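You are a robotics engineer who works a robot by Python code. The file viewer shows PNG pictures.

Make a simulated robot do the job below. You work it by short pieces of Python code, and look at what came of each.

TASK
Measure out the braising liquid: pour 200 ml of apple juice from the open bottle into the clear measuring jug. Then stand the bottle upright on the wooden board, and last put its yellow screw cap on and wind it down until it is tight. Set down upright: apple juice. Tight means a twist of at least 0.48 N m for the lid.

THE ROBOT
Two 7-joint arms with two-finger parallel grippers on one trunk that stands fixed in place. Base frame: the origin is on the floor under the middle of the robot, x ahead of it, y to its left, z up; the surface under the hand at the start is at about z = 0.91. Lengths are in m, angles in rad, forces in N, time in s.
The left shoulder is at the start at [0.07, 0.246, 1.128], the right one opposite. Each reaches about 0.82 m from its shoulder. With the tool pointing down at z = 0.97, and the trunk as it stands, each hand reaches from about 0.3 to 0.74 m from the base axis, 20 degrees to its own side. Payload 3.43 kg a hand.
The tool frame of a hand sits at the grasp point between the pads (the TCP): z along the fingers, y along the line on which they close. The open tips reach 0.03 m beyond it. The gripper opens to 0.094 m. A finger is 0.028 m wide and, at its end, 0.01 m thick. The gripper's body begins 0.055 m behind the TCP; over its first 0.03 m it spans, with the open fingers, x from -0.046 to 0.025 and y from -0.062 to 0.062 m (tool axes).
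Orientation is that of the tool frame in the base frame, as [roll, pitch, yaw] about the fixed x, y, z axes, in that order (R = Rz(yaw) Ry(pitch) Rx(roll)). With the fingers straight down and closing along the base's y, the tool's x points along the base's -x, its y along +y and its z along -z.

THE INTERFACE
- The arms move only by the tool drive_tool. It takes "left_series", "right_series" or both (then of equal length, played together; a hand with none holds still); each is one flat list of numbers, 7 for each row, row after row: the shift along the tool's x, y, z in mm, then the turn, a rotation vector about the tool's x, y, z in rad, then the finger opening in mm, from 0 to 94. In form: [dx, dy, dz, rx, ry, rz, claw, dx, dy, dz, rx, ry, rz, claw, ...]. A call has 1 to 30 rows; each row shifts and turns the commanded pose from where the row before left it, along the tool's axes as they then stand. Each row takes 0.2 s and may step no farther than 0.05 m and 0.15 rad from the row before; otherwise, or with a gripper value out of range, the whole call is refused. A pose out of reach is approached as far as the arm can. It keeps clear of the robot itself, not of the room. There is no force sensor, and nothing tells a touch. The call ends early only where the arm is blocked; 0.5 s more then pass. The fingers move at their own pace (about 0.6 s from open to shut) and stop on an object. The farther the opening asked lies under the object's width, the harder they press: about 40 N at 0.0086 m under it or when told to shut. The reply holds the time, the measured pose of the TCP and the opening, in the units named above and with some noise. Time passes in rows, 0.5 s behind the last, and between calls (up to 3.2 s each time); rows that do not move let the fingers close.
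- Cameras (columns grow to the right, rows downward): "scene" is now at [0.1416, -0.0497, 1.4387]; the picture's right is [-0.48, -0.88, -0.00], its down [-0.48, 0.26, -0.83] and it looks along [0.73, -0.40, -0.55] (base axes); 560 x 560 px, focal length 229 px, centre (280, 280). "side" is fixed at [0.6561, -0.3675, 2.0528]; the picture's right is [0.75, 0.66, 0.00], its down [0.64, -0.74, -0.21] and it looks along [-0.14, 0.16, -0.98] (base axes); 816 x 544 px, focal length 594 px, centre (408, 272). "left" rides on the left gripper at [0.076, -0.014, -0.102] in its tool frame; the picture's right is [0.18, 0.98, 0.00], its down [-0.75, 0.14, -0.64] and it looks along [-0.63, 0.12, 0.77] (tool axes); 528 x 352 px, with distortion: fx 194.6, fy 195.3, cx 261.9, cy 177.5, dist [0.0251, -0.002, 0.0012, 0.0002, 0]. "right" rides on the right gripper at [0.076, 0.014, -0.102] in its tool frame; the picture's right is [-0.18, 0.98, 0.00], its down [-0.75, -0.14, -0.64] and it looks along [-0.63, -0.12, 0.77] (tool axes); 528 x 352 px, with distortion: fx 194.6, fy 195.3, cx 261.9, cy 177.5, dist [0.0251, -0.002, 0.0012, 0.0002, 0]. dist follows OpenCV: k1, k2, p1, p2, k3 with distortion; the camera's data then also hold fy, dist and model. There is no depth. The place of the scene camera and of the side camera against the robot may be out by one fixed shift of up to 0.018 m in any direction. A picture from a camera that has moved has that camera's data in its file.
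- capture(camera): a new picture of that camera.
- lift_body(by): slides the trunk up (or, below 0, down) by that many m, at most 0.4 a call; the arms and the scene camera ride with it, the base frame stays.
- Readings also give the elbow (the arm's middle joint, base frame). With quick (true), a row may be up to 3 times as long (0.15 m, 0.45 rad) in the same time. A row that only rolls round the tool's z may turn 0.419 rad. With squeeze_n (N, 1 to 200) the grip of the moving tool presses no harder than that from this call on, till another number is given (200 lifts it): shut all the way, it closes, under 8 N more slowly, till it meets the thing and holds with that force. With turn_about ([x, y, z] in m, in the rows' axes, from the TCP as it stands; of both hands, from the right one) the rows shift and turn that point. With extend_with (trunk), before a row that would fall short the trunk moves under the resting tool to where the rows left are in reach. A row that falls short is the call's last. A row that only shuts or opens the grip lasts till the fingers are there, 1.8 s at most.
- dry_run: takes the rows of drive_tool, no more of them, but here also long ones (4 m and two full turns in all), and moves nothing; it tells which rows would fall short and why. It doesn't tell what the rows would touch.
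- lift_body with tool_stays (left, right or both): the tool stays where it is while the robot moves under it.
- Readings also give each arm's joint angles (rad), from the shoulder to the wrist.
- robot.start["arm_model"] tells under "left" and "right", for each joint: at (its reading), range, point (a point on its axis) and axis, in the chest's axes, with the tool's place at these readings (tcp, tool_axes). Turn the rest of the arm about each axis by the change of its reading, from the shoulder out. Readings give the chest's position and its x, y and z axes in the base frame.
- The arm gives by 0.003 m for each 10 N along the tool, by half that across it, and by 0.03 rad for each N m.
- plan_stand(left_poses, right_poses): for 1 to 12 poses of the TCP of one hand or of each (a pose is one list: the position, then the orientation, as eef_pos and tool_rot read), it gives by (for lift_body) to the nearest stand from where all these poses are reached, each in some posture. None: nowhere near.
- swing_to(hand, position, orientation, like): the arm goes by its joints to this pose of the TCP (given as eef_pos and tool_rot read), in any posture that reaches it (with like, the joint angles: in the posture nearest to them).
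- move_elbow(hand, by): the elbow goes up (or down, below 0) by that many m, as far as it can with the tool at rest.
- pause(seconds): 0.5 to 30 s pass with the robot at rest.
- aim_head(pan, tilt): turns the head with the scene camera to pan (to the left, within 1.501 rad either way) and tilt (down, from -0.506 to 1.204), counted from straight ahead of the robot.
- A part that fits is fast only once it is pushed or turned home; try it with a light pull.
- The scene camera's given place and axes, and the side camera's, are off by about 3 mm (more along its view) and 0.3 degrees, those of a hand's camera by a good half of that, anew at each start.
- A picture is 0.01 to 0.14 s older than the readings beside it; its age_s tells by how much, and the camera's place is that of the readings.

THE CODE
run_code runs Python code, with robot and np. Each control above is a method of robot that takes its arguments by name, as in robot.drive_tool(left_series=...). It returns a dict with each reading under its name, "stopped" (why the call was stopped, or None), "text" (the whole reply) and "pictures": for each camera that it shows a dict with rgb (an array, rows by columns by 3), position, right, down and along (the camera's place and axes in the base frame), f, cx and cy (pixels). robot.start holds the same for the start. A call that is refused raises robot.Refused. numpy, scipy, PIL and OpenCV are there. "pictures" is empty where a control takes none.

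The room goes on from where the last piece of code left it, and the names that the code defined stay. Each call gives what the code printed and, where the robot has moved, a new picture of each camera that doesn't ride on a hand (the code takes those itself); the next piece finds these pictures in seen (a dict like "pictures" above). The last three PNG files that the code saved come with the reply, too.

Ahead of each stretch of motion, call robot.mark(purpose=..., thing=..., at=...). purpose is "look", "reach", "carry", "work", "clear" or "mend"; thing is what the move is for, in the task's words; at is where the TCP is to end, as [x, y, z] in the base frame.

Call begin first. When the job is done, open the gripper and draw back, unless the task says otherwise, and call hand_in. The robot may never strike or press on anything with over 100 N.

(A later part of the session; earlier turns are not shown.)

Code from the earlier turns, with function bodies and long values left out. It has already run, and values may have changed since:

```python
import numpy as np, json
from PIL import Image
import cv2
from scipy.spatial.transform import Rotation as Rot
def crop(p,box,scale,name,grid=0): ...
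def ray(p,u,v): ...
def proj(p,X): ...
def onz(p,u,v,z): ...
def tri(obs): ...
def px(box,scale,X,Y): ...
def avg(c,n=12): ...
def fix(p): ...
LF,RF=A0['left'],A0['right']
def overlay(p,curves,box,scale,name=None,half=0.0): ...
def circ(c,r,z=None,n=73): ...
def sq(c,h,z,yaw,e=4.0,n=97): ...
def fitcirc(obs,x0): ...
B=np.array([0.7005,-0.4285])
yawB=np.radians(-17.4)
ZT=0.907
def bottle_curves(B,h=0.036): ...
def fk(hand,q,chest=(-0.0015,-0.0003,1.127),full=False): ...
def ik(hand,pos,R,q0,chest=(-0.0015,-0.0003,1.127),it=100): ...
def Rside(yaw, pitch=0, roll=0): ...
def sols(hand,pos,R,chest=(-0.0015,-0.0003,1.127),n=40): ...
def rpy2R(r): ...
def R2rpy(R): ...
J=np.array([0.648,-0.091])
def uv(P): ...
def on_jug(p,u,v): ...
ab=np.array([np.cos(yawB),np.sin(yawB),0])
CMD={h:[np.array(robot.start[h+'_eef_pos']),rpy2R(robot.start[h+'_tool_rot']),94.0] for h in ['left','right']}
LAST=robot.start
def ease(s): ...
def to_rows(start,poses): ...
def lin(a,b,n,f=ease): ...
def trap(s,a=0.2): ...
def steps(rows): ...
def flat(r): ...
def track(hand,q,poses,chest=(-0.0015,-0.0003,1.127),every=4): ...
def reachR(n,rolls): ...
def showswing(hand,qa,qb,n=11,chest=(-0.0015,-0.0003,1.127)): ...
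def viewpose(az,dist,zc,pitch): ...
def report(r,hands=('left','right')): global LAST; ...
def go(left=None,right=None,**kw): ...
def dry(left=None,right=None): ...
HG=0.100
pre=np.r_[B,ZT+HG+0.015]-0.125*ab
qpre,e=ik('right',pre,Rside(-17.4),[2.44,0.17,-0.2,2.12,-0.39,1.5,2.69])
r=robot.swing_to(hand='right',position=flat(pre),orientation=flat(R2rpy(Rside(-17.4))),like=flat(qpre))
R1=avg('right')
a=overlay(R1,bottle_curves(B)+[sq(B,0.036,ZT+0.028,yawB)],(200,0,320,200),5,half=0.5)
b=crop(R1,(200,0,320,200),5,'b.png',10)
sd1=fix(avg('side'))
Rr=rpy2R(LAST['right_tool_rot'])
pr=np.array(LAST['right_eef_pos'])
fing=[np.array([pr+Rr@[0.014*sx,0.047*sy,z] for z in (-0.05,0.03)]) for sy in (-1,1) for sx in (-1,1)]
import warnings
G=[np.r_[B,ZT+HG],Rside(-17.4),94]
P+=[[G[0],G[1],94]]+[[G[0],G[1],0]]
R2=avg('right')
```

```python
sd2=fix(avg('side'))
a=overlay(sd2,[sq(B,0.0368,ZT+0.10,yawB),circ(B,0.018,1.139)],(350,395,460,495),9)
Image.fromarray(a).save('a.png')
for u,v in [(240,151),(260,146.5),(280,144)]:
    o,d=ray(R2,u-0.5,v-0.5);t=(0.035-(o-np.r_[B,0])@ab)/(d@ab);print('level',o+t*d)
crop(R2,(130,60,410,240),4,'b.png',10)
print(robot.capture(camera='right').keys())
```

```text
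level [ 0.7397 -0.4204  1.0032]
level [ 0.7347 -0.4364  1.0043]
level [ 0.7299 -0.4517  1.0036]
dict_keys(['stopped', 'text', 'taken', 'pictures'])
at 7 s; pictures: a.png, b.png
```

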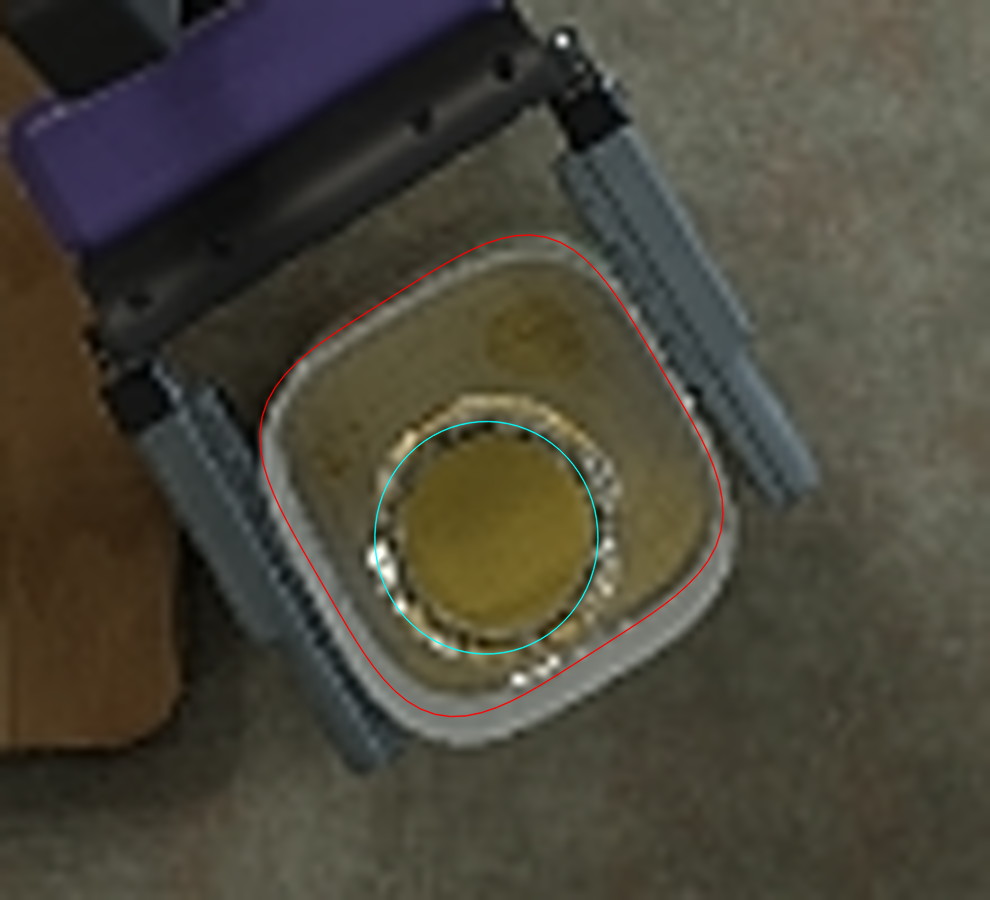

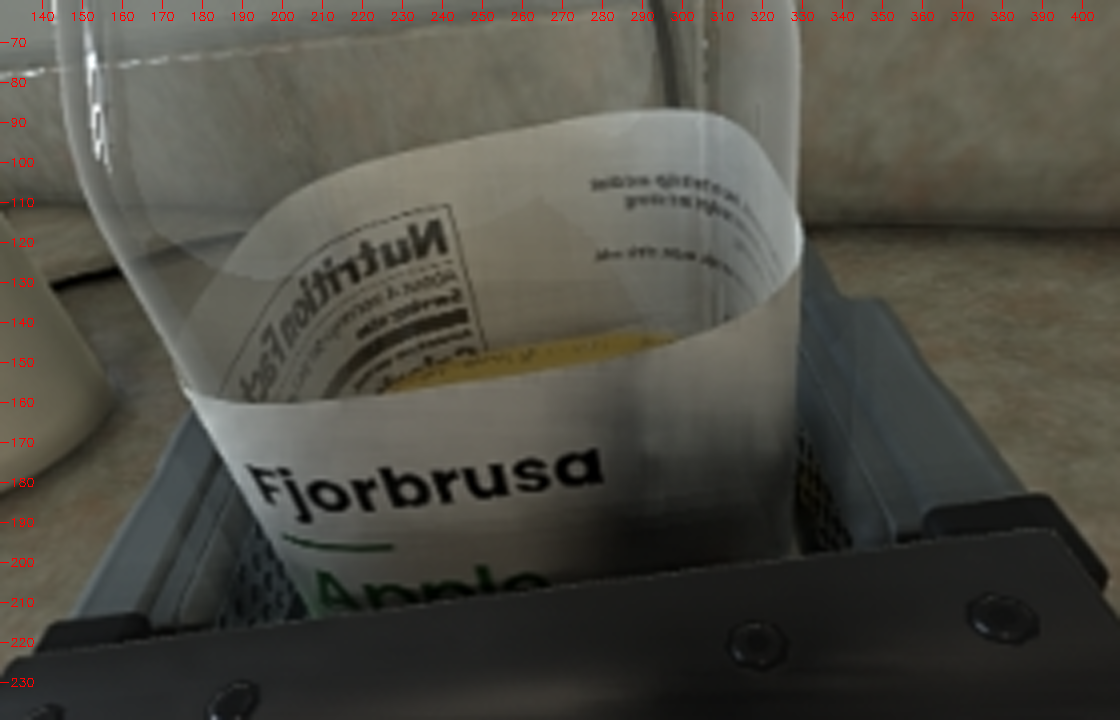

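```python
VL=viewpose(137,0.23,0.972,20)
P=lin(CMD['left'],VL,15,trap)
if dry(left=P):
    robot.mark(purpose='look',thing='scale of the measuring jug',at=flat(VL[0]))
    r=go(left=P);report(r,['right'])
    L1=avg('left',20)
    def jug_curves(): return [circ(J,0.0514,0.9078),circ(J,0.0589,1.0533)]
    c=overlay(L1,jug_curves(),(0,0,528,352),2,half=0.5)
    Image.fromarray(c[::-1,::-1]).save('a.png')
```

```text
left 15 (np.float64(31.2), np.float64(0.12))
every row is in reach
t 10.6 stopped None chest [0.0001, -0.0001, 1.1287]
left [ 0.5737 -0.0133  1.008 ] err mm [ 0.6  0.4 -0.5] rot(tool) [ 0.0006 -0.0023  0.0004] gap 0.0938 q [ 2.5  -0.14  0.29  1.93 -0.93  0.84  0.1 ] el [0.2612, 0.1976, 1.338]
t 10.6 stopped None chest [0.0001, -0.0001, 1.1287]
right [ 0.7005 -0.4285  1.008 ] err mm [0. 0. 1.] rot(tool) [ 0.0023 -0.0025  0.0041] gap 0.0778 q [ 2.21  0.38 -0.02  1.58 -0.34  1.14  2.64] el [0.3034, -0.356, 1.2606]
at 11 s; pictures: scene, side, a.png
```

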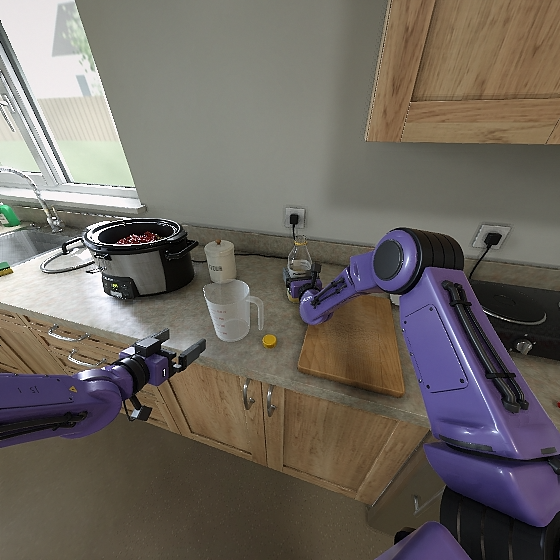

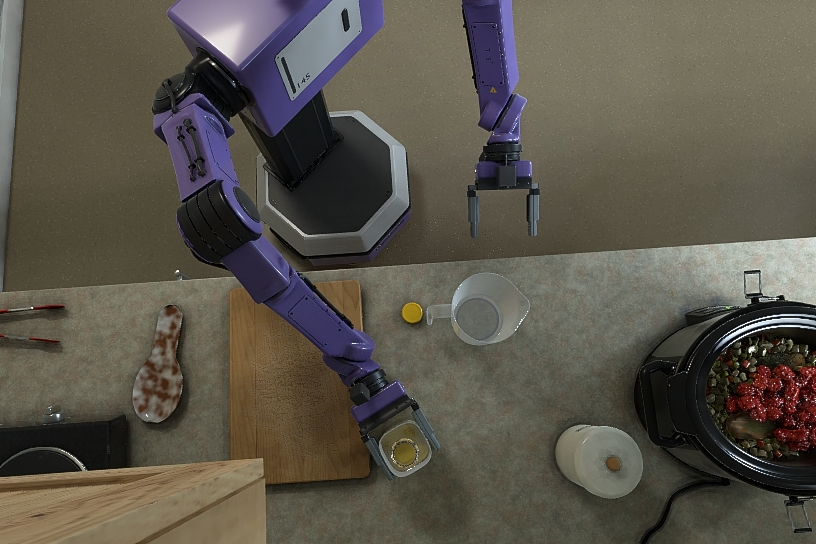

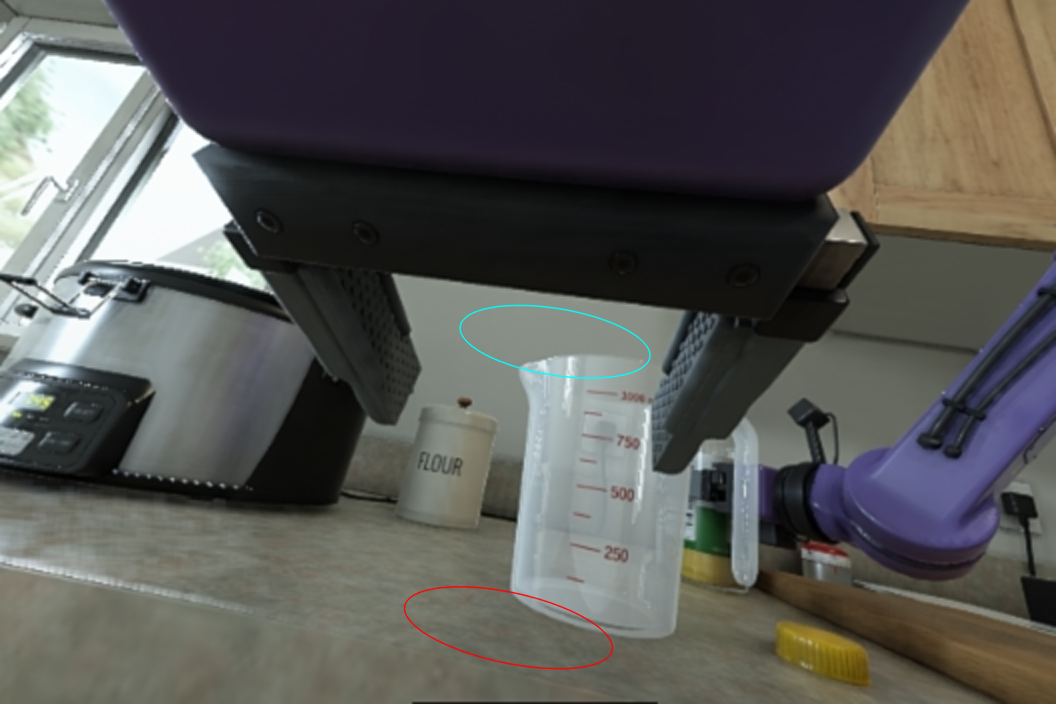

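```python
sc3=fix(avg('scene'));sd3=fix(avg('side'))
crop(sc3,(195,272,285,352),11,'a.png',10)
crop(sd3,(395,262,545,357),7,'b.png',10)
c=crop(L1,(175,20,285,185),6,'c.png',10)
```

```text
at 11 s; pictures: a.png, b.png, c.png
```

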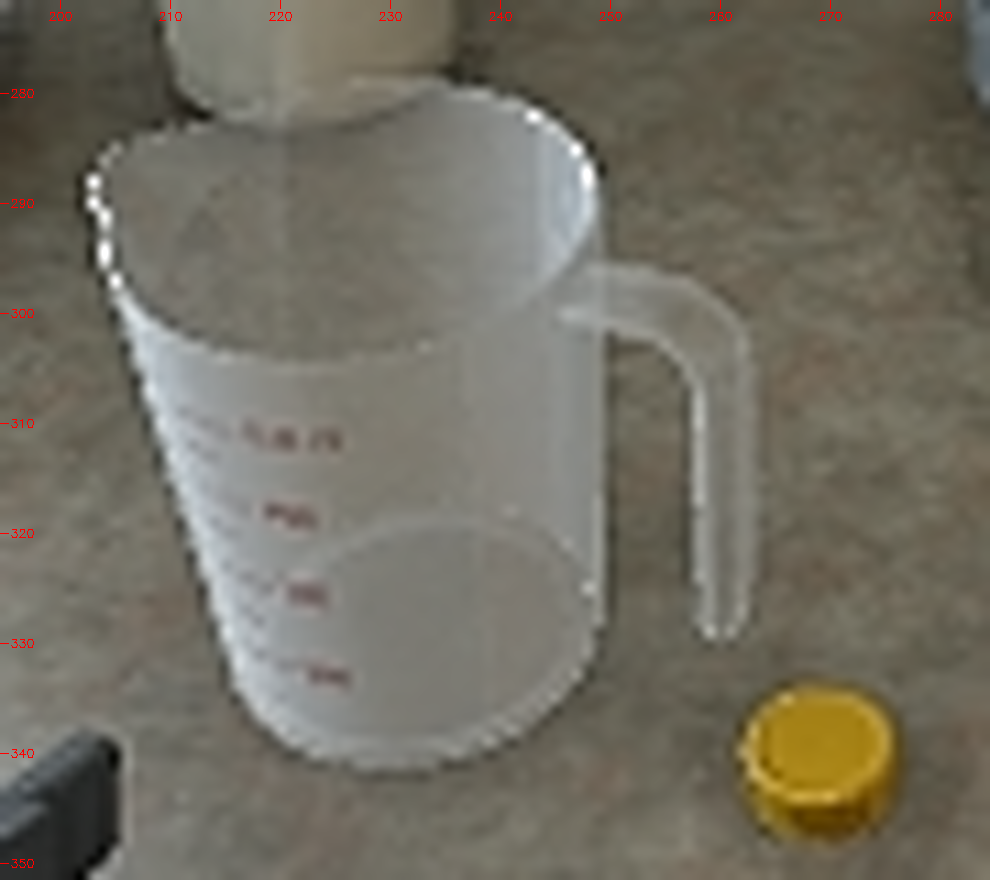

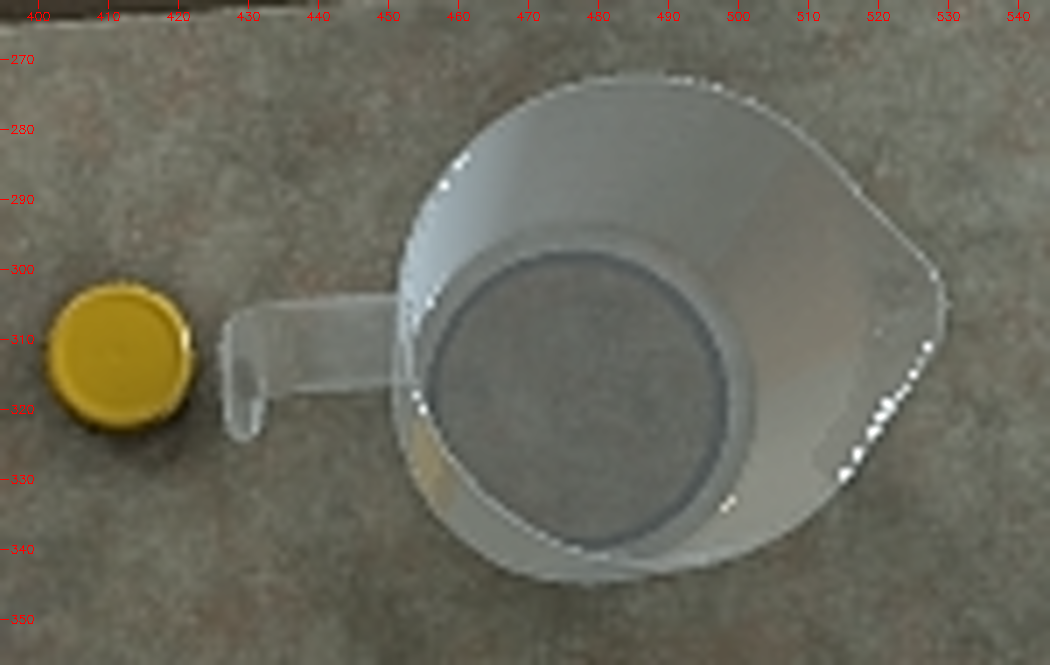

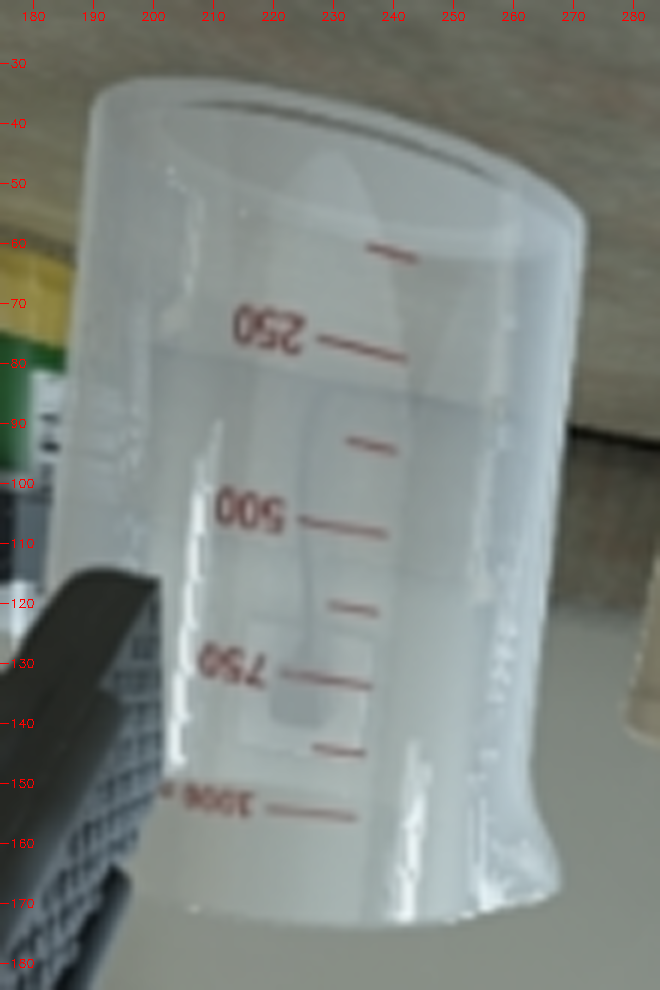

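```python
rs=[px((395,262),7,*q) for q in [(640,74),(540,93),(460,158),(410,255),(402,310),(420,405),(470,485),(560,543),(660,571),(750,100),(740,558)]]
rc=[px((195,272),11,*q) for q in [(420,78),(535,115),(592,185),(570,255),(440,343),(310,368),(200,350),(140,312),(350,84)]]
xr,e=fitcirc([(sd3,rs),(sc3,rc)],[0.655,-0.16,1.053,0.059]);print('rim',xr,e)
bs_=[px((395,262),7,*q) for q in [(393,400),(410,480),(460,543),(530,578),(610,582)]]
bc_=[px((195,272),11,*q) for q in [(250,720),(310,758),(390,771),(470,755),(550,710),(600,640)]]
xb,e=fitcirc([(sd3,bs_),(sc3,bc_)],[0.655,-0.16,0.908,0.0514]);print('base',xb,e)
bl_=[np.array(px((175,20),6,*q))-0.5 for q in [(100,92),(170,77),(260,84),(380,110),(480,148),(560,195),(585,225)]]
rl_=[np.array(px((175,20),6,*q))-0.5 for q in [(195,910),(300,921),(400,926),(470,918)]]
print('rim+L',*fitcirc([(sd3,rs),(sc3,rc),(L1,rl_)],xr))
print('base+L',*fitcirc([(sd3,bs_),(sc3,bc_),(L1,bl_)],xb))
J_old=J.copy();J=(xr[:2]+xb[:2])/2;print(J,J-J_old)
c=overlay(L1,jug_curves(),(175,20,285,185),6,'a.png',half=0.5)
for ml,q in zip(range(125,1001,125),[(392,253),(385,353),(372,446),(365,530),(353,610),(348,683),(340,751),(335,815)]):
    u,v=np.array(px((175,20),6,*q))-0.5;X,az=on_jug(L1,u,v);print(ml,X,round(az,1))
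```

```text
rim [ 0.6553 -0.1637  1.053   0.0597] [0.1 0.6 0.1 0.1 0.1 0.1 0.1 0.6 0.4 0.5 0.4 0.3 0.3 0.3 0.4 0.1 0.2 0.  0.3 0. ]
base [ 0.6543 -0.1632  0.9104  0.0522] [0.3 0.3 0.4 0.1 0.3 0.2 0.1 0.1 0.1 0.2 0.2]
rim+L [ 0.6553 -0.1635  1.0535  0.0598] [0.2 0.4 0.1 0.1 0.1 0.1 0.1 0.6 0.5 0.7 0.4 0.2 0.4 0.2 0.3 0.1 0.3 0.1 0.4 0.2 0.3 0.4 0.2 0.5]
base+L [ 0.6545 -0.1642  0.9095  0.051 ] [0.1 0.4 0.4 0.1 0.2 0.8 0.5 0.4 0.1 0.1 0.1 0.9 0.1 0.3 0.5 0.1 0.6 0.3]
[ 0.6548 -0.1634] [ 0.0068 -0.0724]
125 [ 0.63   -0.1171  0.9297] 118.2
250 [ 0.6302 -0.1161  0.9455] 117.4
375 [ 0.6294 -0.1157  0.9612] 118.0
500 [ 0.6294 -0.1148  0.9758] 117.6
625 [ 0.6285 -0.1145  0.9904] 118.3
750 [ 0.6287 -0.1136  1.0042] 117.7
875 [ 0.6282 -0.1131  1.0175] 117.8
1000 [ 0.6282 -0.1122  1.0304] 117.4
at 11 s; pictures: a.png
```

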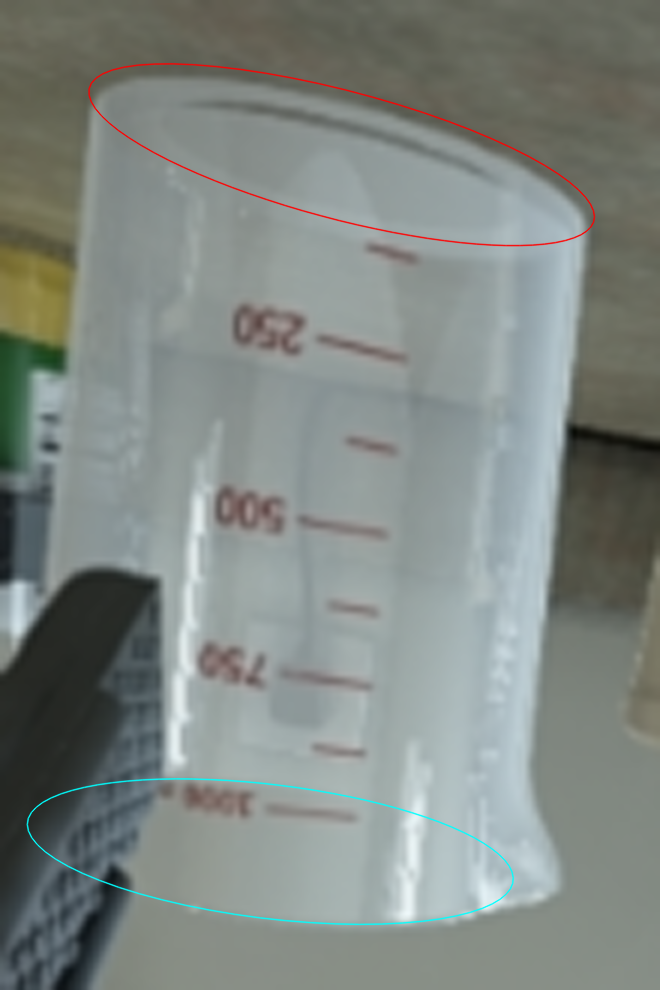

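```python
J=np.array([0.655,-0.1635]);ZRIM=1.0533
print('handle end top',tri([(sd3,*px((395,262),7,224,350)),(sc3,*px((195,272),11,745,370))]))
print('handle tip',tri([(sd3,*px((395,262),7,243,425)),(sc3,*px((195,272),11,722,628))]))
print('cap top',tri([(sd3,*px((395,262),7,121,352)),(sc3,*px((195,272),11,820,742))]))
print('spout',onz(sd3,*px((395,262),7,948,305),1.053))
HB=0.232
def prof(z,t,wall):
    h=0.0368-wall;rb=h/(np.abs(np.cos(t))**4+np.abs(np.sin(t))**4)**0.25;rn=0.0175-wall
    s=np.clip((z-0.158)/(0.209-0.158),0,1);return rb*(1-s)+rn*s
g=0.001
X,Y,Z=np.meshgrid(np.arange(-0.04,0.04,g)+g/2,np.arange(-0.04,0.04,g)+g/2,np.arange(0.004,HB,g)+g/2,indexing='ij')
m=np.hypot(X,Y)<prof(Z,np.arctan2(Y,X),0.002);Yi,Zi=Y[m],Z[m]
print('cap ml',m.sum()*g**3*1e6,'now',(Zi<1.0035-0.9085).sum()*g**3*1e6)
def hold(th,head=0):
    t=np.radians(th);hh=(Zi-HB)*np.cos(t)-(Yi-0.0155)*np.sin(t);return np.clip((head-hh)/g+0.5,0,1).sum()*g**3*1e6
for th in range(66,92,2): print(th,round(hold(th)),round(hold(th,0.003)))
# bottle outline check on the approach picture
def bcurves(Bc,z0):
    t=np.linspace(0,2*np.pi,97);o=[]
    for z in (0.158,0.17,0.18,0.19,0.2,0.209):
        r=prof(np.full(97,z),t,0);o.append(np.stack([Bc[0]+r*np.cos(t+yawB),Bc[1]+r*np.sin(t+yawB),np.full(97,z0+z)],1))
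    return o
a=overlay(R1,bcurves(B,ZT),(200,0,320,100),6,half=0.5)
b=overlay(LF,bcurves(B,ZT)+[circ(B,0.0175,ZT+HB)],(20,150,110,225),8,half=0.5)
Image.fromarray(np.hstack([a,b])).save('a.png')
```

```text
handle end top (array([ 0.5811, -0.2344,  1.0283]), [array([-0.4,  0.2]), array([-0.3, -0. ])])
handle tip (array([ 0.5923, -0.2313,  0.9316]), [array([ 0.9, -0.4]), array([0.7, 0. ])])
cap top (array([ 0.553 , -0.2387,  0.9219]), [array([-0.1,  0.1]), array([-0.,  0.])])
spout [ 0.7067 -0.1147  1.053 ]
cap ml 831.648 now 410.228
66 757 774
68 741 760
70 721 743
72 697 721
74 666 694
76 626 659
78 572 612
80 511 552
82 449 490
84 386 427
86 324 365
88 263 303
90 202 242
at 11 s; pictures: a.png
```

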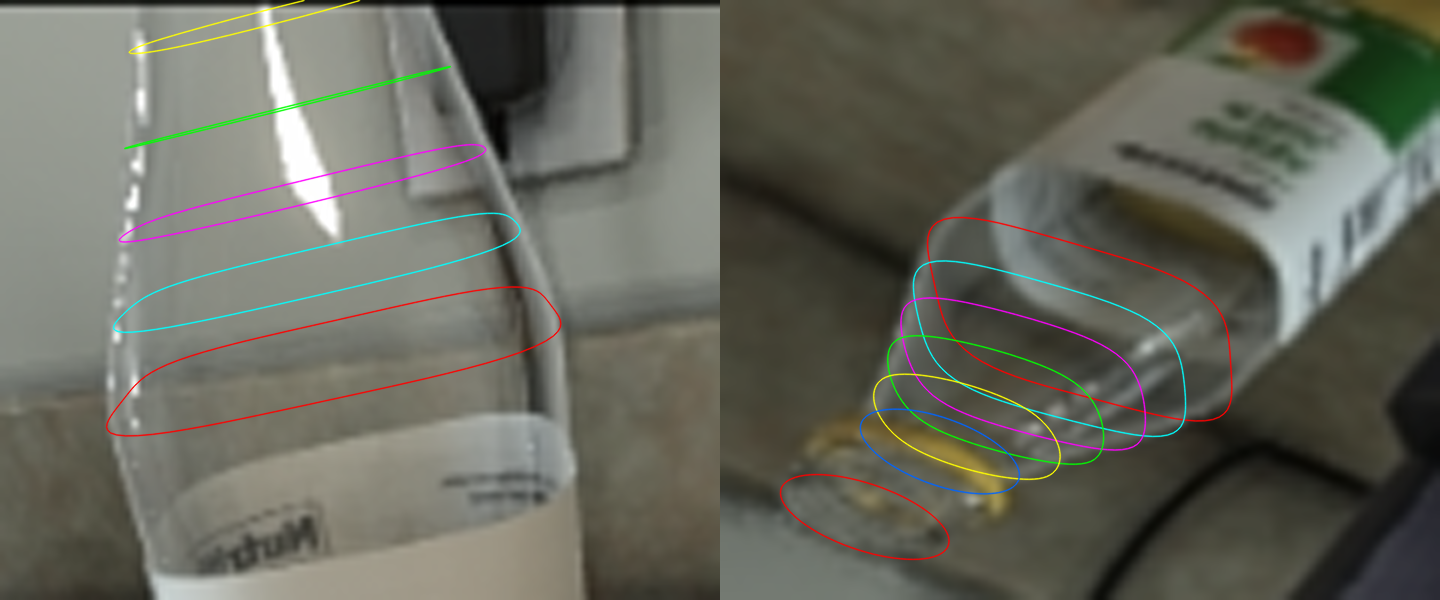

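```python
YP=15.0
dl=np.array([-np.sin(np.radians(YP)),np.cos(np.radians(YP)),0])
LIP=np.array([HB-HG,-0.0155,0.0])   # tool frame: x up the bottle, y to the right
def lip_at(th): return np.r_[J,ZRIM+0.032+0.0011*max(0,85-th)]-0.020*dl
def pourpose(th):
    R=Rside(YP,0,-th);return [lip_at(th)-R@LIP,R,0]
t=np.linspace(0,2*np.pi,48)
cloud=[]
for z in np.linspace(0,HB,48):
    r=prof(np.full(48,z),t,0); r=np.maximum(r,np.interp(z,[0,0.158,0.209,HB],[0.039,0.039,0.0175,0.0175]))
    if 0.21<z<0.22: r=np.maximum(r,0.0215)
    cloud.append(np.stack([np.full(48,z-HG),r*np.cos(t),r*np.sin(t)],1))
BOT=np.vstack(cloud)
def boxpts(x,y,z,n=7):
    return np.array(np.meshgrid(np.linspace(*x,n),np.linspace(*y,n),np.linspace(*z,n))).reshape(3,-1).T
def handpts(gap,side=1):
    return np.vstack([boxpts((-0.027,0.027),(-0.064,0.064),(-0.11,-0.055),9),boxpts((-0.046,0),(-0.02,0.02),(-0.11,-0.055)),
      boxpts((-0.014,0.014),(gap/2,gap/2+0.016),(-0.055,0.03)),boxpts((-0.014,0.014),(-gap/2-0.016,-gap/2),(-0.055,0.03)),
      boxpts((0.056,0.096),(side*0.014-0.02,side*0.014+0.02),(-0.135,-0.09)),boxpts((-0.04,0.04),(-0.04,0.04),(-0.23,-0.11))])
from scipy.spatial import cKDTree
def jugpts():
    hd=np.array([0.5811,-0.2344])-J;L=np.linalg.norm(hd);hd/=L;hn=np.array([-hd[1],hd[0]])
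    o=[circ(J,0.0514+(z-0.909)/0.144*0.0085,z,200) for z in np.linspace(0.909,ZRIM,50)]
    for w in np.linspace(-0.012,0.012,7):
        o.append(np.array([np.r_[J+hd*a+hn*w,1.044] for a in np.linspace(0.058,L,20)]))
        o.append(np.array([np.r_[J+hd*(L+0.001)+hn*w,z] for z in np.linspace(0.928,1.044,40)]))
    return np.vstack(o)
JT=cKDTree(jugpts())
def clear(pose,pts): W=pose[0]+pts@pose[1].T;return JT.query(W)[0].min(),W[:,2].min()
for th in (70,78,83,88,92): print(th,pourpose(th)[0],np.round(clear(pourpose(th),BOT),3),np.round(clear(pourpose(th),handpts(0.078)),3))
a=CMD['right'];b=pourpose(78);n=22;P=[]
for s in np.arange(1,n+1)/n:
    sz=ease(min(1,s/0.65));sh=ease(np.clip((s-0.12)/0.88,0,1))
    p=np.r_[a[0][:2]+(b[0][:2]-a[0][:2])*sh,a[0][2]+(b[0][2]-a[0][2])*sz]
    P.append([p,Rside(-17.4+(YP+17.4)*sh,0,-78*sh),0])
print(np.array([[*clear(p,BOT),*clear(p,handpts(0.078))] for p in P]).round(3))
track('right',LAST['right_joint angles'],P+[pourpose(92)],every=6)
dry(right=P+[pourpose(85),pourpose(92)])
Pcarry=P
```

```text
70 [ 0.6937 -0.3078  1.0712] [0.016 1.   ] [0.042 1.002]
78 [ 0.6944 -0.3106  1.0807] [0.017 1.022] [0.049 1.013]
83 [ 0.6946 -0.3112  1.0868] [0.017 1.036] [0.048 1.02 ]
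88 [ 0.6945 -0.3108  1.0962] [0.019 1.054] [0.05  1.031]
92 [ 0.6942 -0.3097  1.1054] [0.023 1.064] [0.052 1.04 ]
[[0.167 0.908 0.094 0.962]
 [0.167 0.911 0.094 0.965]
 [0.167 0.915 0.094 0.969]
 [0.165 0.92  0.093 0.975]
 [0.161 0.926 0.09  0.981]
 [0.155 0.931 0.086 0.987]
 [0.148 0.937 0.082 0.994]
 [0.14  0.944 0.077 1.001]
 [0.131 0.951 0.072 1.007]
 [0.121 0.958 0.067 1.011]
 [0.11  0.965 0.063 1.015]
 [0.099 0.972 0.059 1.015]
 [0.087 0.979 0.057 1.016]
 [0.076 0.986 0.054 1.015]
 [0.064 0.991 0.053 1.013]
 [0.053 0.997 0.052 1.012]
 [0.043 1.003 0.052 1.011]
 [0.034 1.009 0.052 1.011]
 [0.027 1.014 0.052 1.012]
 [0.021 1.018 0.052 1.012]
 [0.018 1.021 0.05  1.012]
 [0.017 1.022 0.049 1.013]]
0 [ 2.21  0.38 -0.02  1.58 -0.34  1.14  2.64] 0.0 [ 0.3  -0.36  1.26]
6 [ 2.31  0.33 -0.08  1.64 -0.38  1.08  2.56] 0.0 [ 0.29 -0.34  1.29]
12 [ 2.4   0.15 -0.21  1.7  -0.63  1.08  2.34] 0.0 [ 0.28 -0.3   1.32]
18 [ 2.37  0.01 -0.31  1.7  -0.86  1.23  2.04] 0.0 [ 0.29 -0.26  1.31]
22 [ 2.39 -0.09 -0.39  1.7  -0.89  1.25  1.83] 0.0 [ 0.29 -0.23  1.32]
right 24 (np.float64(16.2), np.float64(0.122))
every row is in reach
at 11 s; pictures: scene, side
```

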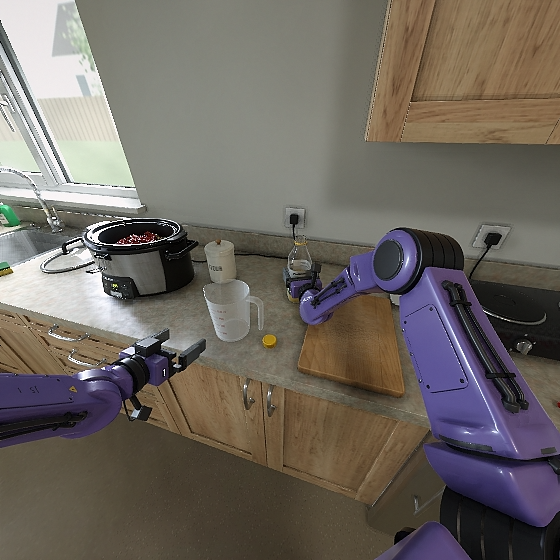

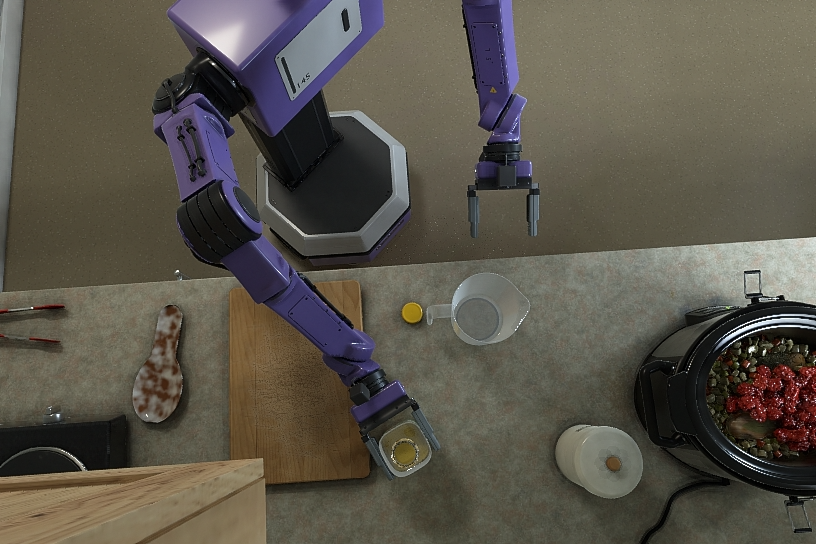

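```python
TH=72.0
a=CMD['right'];b=pourpose(TH);n=20;P=[]
for s in np.arange(1,n+1)/n:
    sz=ease(min(1,s/0.6));sh=ease(np.clip((s-0.12)/0.88,0,1))
    p=np.r_[a[0][:2]+(b[0][:2]-a[0][:2])*sh,a[0][2]+(b[0][2]-a[0][2])*sz]
    P.append([p,Rside(-17.4+(YP+17.4)*sh,0,-TH*sh),0])
print(steps(to_rows(CMD['right'],P)),min(clear(p,BOT)[0] for p in P))
robot.mark(purpose='carry',thing='apple juice bottle to the measuring jug',at=flat(b[0]))
r=go(right=P)
def meas(h='right',r=None):
    r=r or LAST;return np.array(r[h+'_eef_pos']),rpy2R(r[h+'_tool_rot'])
def held_curves():
    p,R=meas();t=np.linspace(0,2*np.pi,73);o=[]
    for z,rr in ((HB,0.0175),(0.216,0.021)): o.append(p+np.stack([np.full(73,z-HG),rr*np.cos(t),rr*np.sin(t)],1)@R.T)
    for z in (0.137,0.003):
        rr=prof(np.full(73,z),t,0);o.append(p+np.stack([np.full(73,z-HG),rr*np.cos(t),rr*np.sin(t)],1)@R.T)
    return o
def look3(n=8):
    l,s1,s2=avg('left',n),fix(avg('scene',n)),fix(avg('side',n))
    cv=held_curves()+jug_curves()
    Image.fromarray(overlay(l,cv,(120,10,330,220),4,half=0.5)[::-1,::-1]).save('a.png')
    overlay(s1,cv,(190,230,330,360),7,'b.png');overlay(s2,cv,(380,260,560,460),5,'c.png')
    return l,s1,s2
V4=look3()
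```

```text
(np.float64(11.5), np.float64(0.117)) 0.016130180984053815
t 16.1 stopped None chest [0.0007, -0.0004, 1.1258]
right [ 0.6936 -0.3083  1.0734] err mm [-0.3  0.4 -0.2] rot(tool) [-0.0013 -0.0015 -0.0032] gap 0.0778 q [ 2.36  0.   -0.3   1.7  -0.89  1.26  2.05] el [0.2958, -0.2571, 1.3114]
at 16 s; pictures: scene, side, a.png, b.png, c.png
```

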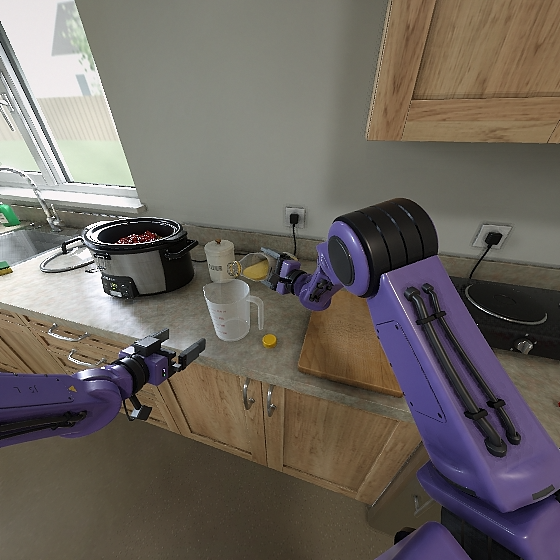

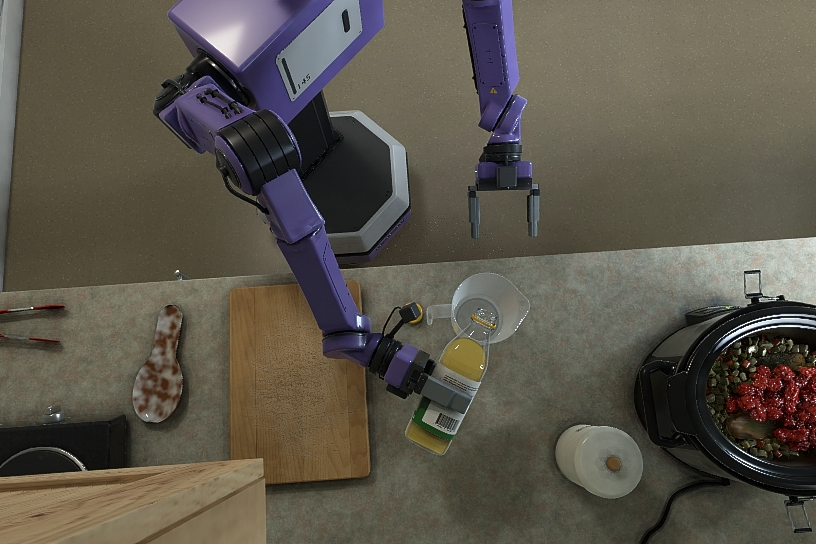

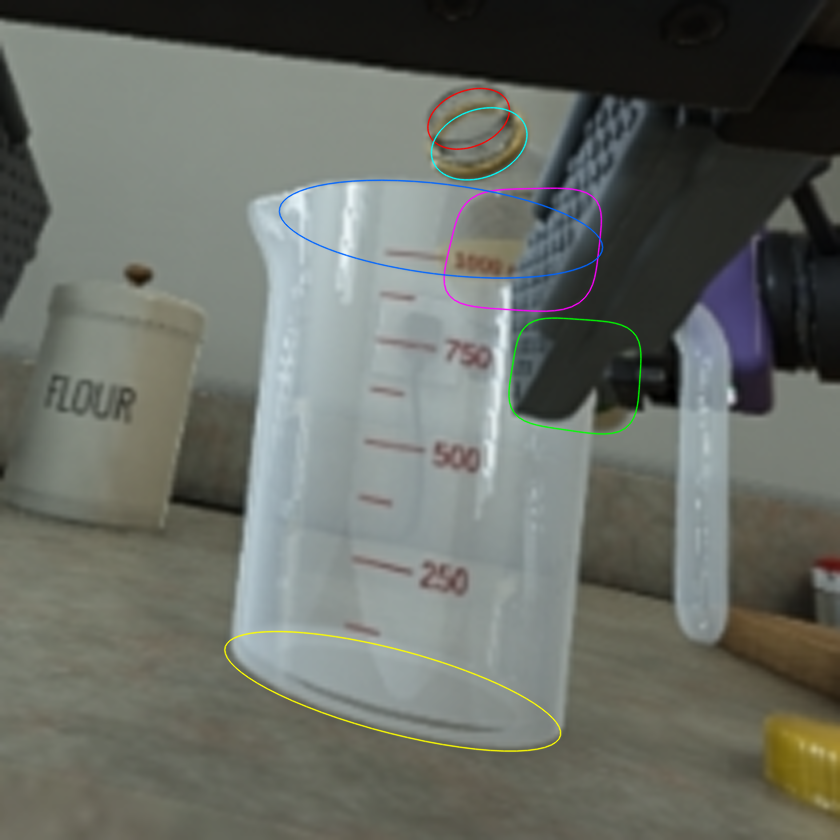

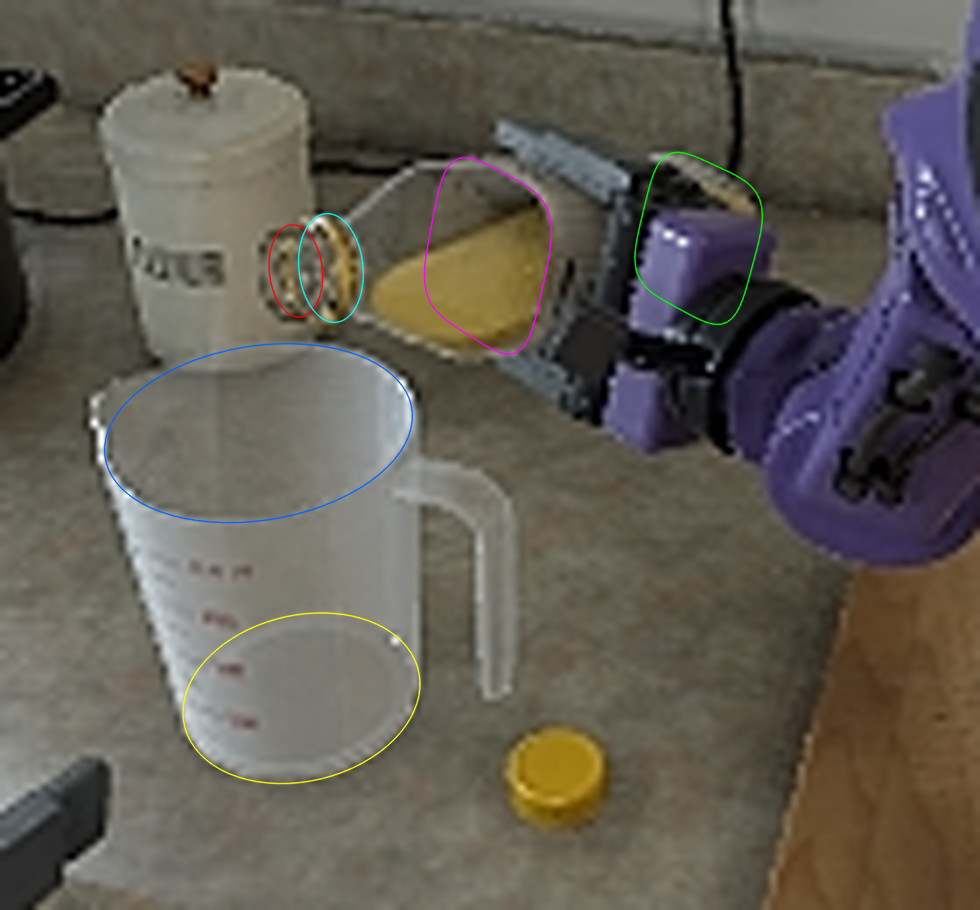

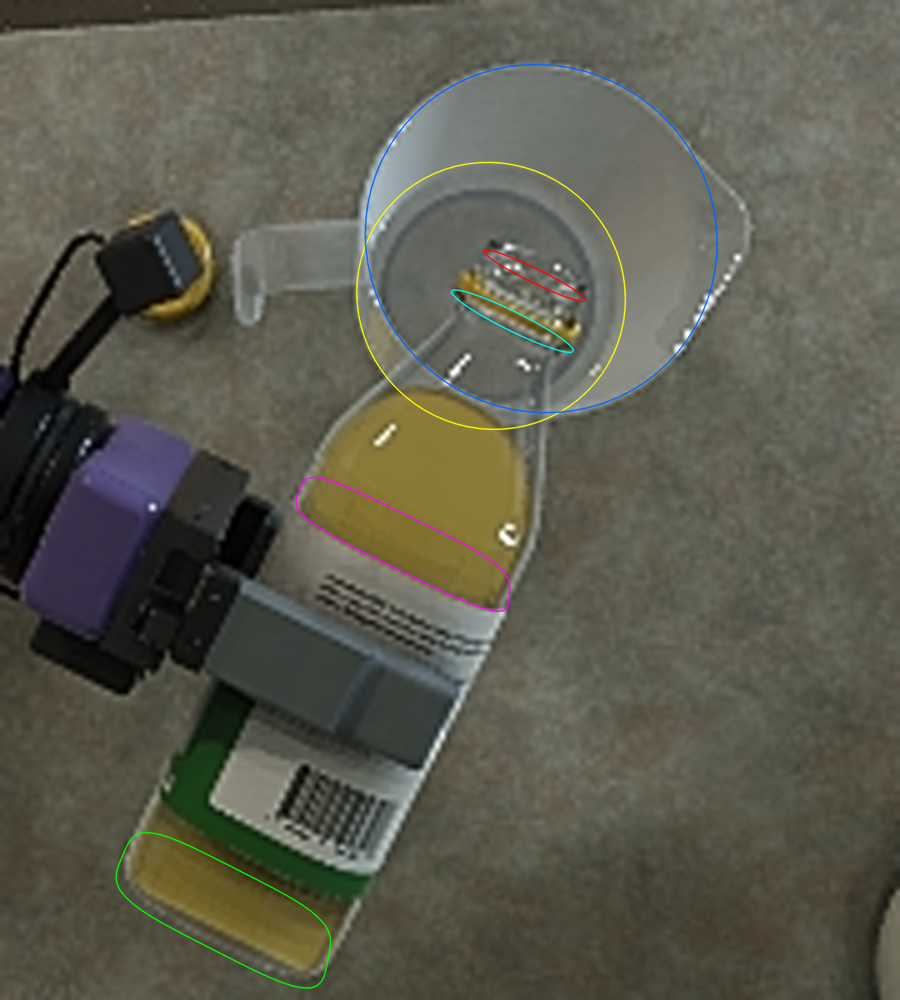

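```python
def tilt(th1,n,hold_n=0,f=ease):
    global TH
    P=[pourpose(TH+(th1-TH)*f(s)) for s in np.arange(1,n+1)/n]+[pourpose(th1)]*hold_n
    TH=th1;return go(right=P)
robot.mark(purpose='work',thing='pour apple juice into the measuring jug',at=flat(pourpose(90)[0]))
r=tilt(85.0,14,3,f=lambda s:ease(s**0.8))
V5=look3(4)
crop(V5[0]['rgb'][::-1,::-1],(528-290,352-200,528-170,352-25),6,'a.png')
```

```text
t 19.6 stopped None chest [0.0008, -0.0004, 1.1258]
right [ 0.6936 -0.311   1.0906] err mm [-1.   0.1  1.4] rot(tool) [ 0.002  -0.0026  0.0027] gap 0.0778 q [ 2.38 -0.05 -0.36  1.71 -0.89  1.26  1.9 ] el [0.29, -0.2403, 1.3161]
at 21 s; pictures: scene, side, b.png, c.png, a.png
```

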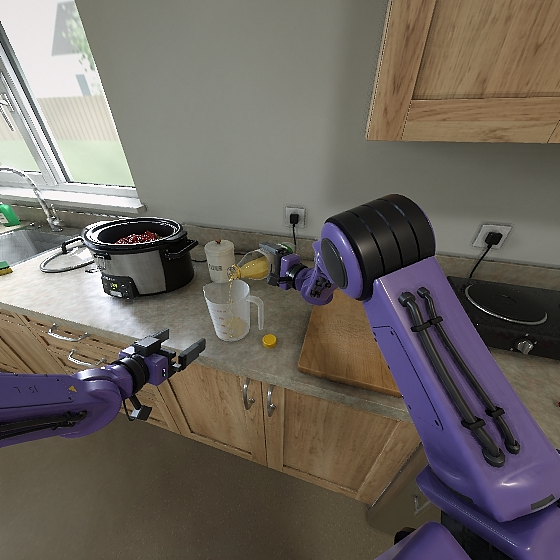

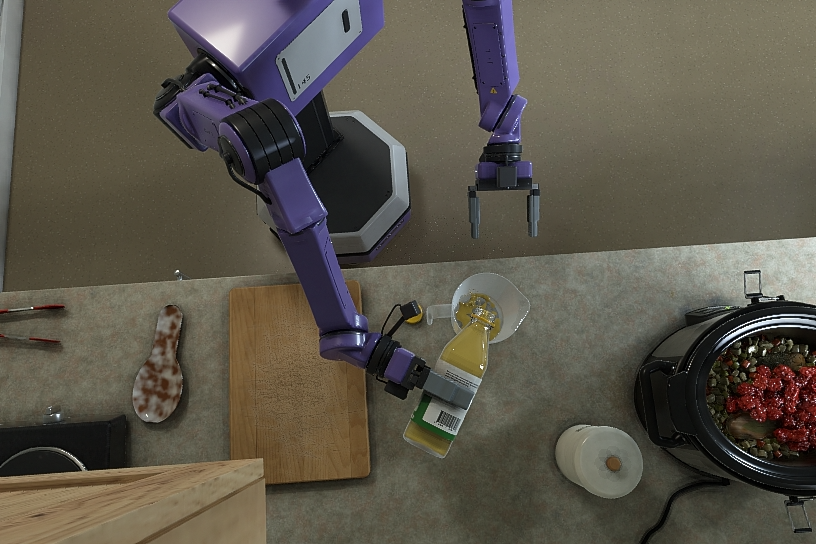

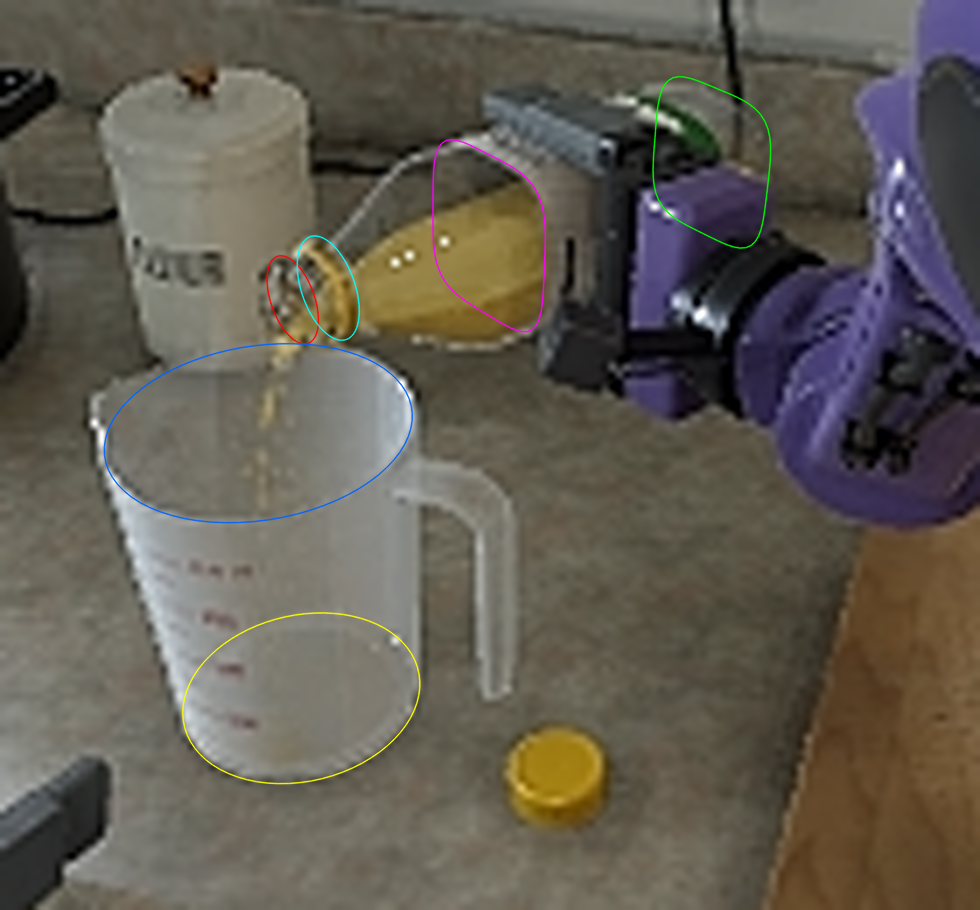

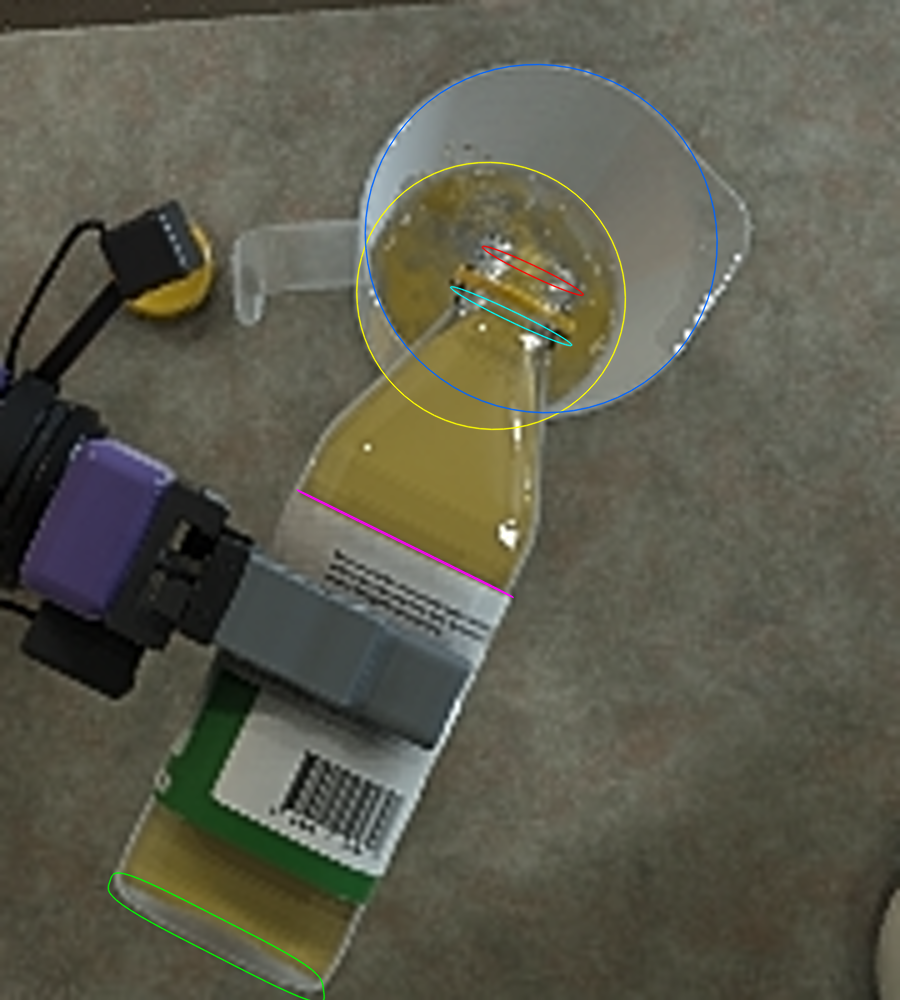

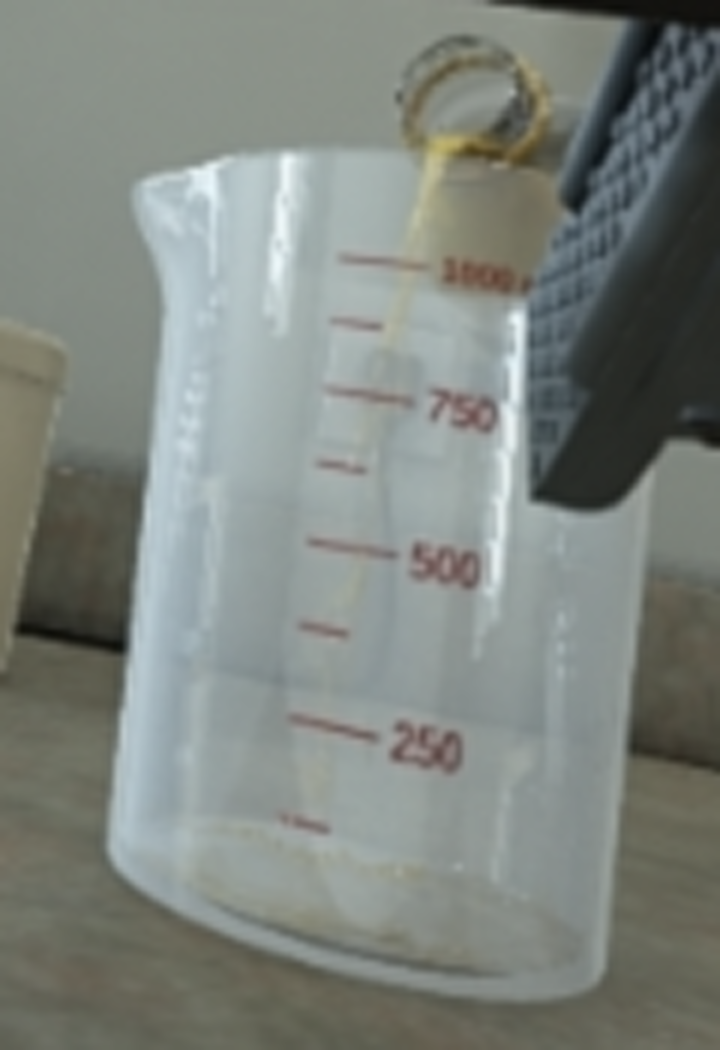

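```python
from scipy.ndimage import map_coordinates,gaussian_filter1d
ZS=np.arange(0.905,0.975,0.00025);AZ=np.arange(80,181,1.0)
def unwrap(p):
    A,Z=np.meshgrid(np.radians(AZ),ZS);r=0.0514+(Z-0.9078)/(1.0533-0.9078)*0.0075
    X=np.stack([J[0]+r*np.cos(A),J[1]+r*np.sin(A),Z],-1).reshape(-1,3);q=proj(p,X)
    im=p.get('rgbf',p['rgb']).astype(float)
    return np.stack([map_coordinates(im[...,c],[q[:,1],q[:,0]],order=1).reshape(Z.shape) for c in range(3)],-1)
def ml2z(v): return np.interp(v,[0,125,250,375],[0.9133,0.9297,0.9455,0.9612])
def z2ml(z): return np.interp(z,[0.9133,0.9297,0.9455,0.9612],[0,125,250,375])
def levelpic(p,name=None):
    U=unwrap(p);Yw=(U[...,0]+U[...,1])/2-U[...,2]
    a=cv2.resize(np.clip((U-90)*2.5,0,255).astype(np.uint8)[::-1],None,fx=5,fy=2.5,interpolation=cv2.INTER_LINEAR)
    b=cv2.resize(np.repeat(np.clip((Yw+10)*5,0,255).astype(np.uint8)[::-1,:,None],3,2),None,fx=5,fy=2.5,interpolation=cv2.INTER_LINEAR)
    c=np.ascontiguousarray(np.hstack([a,b]))
    for v in range(0,376,25):
        y=int((ZS[-1]-ml2z(v))/0.00025*2.5+1)
        for x in (0,490,980): cv2.line(c,(x,y),(x+30,y),(255,0,0),1)
        cv2.putText(c,str(v),(520,y+4),0,0.4,(255,0,0),1)
    if name: Image.fromarray(c).save(name)
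    return c
LOG=[]
def snap(t=None):
    r=robot.capture(camera='left');p=r['pictures']['left'];LOG.append((LAST['time_s'],TH,p));return p
p0=snap()
r=tilt(87.5,8,5)
p1=snap()
levelpic(p1,'b.png')
Image.fromarray(np.hstack([crop(p['rgb'][::-1,::-1],(528-290,352-200,528-170,352-25),5,'c.png') for p in (p0,p1)])).save('a.png')
```

```text
t 26.8 stopped None chest [0.0007, -0.0004, 1.1258]
right [ 0.6947 -0.3124  1.096 ] err mm [ 0.2 -1.5  1. ] rot(tool) [-0.0019 -0.0016  0.0044] gap 0.0778 q [ 2.38 -0.06 -0.37  1.71 -0.89  1.26  1.88] el [0.2916, -0.2372, 1.3204]
at 27 s; pictures: scene, side, b.png, c.png, a.png
```

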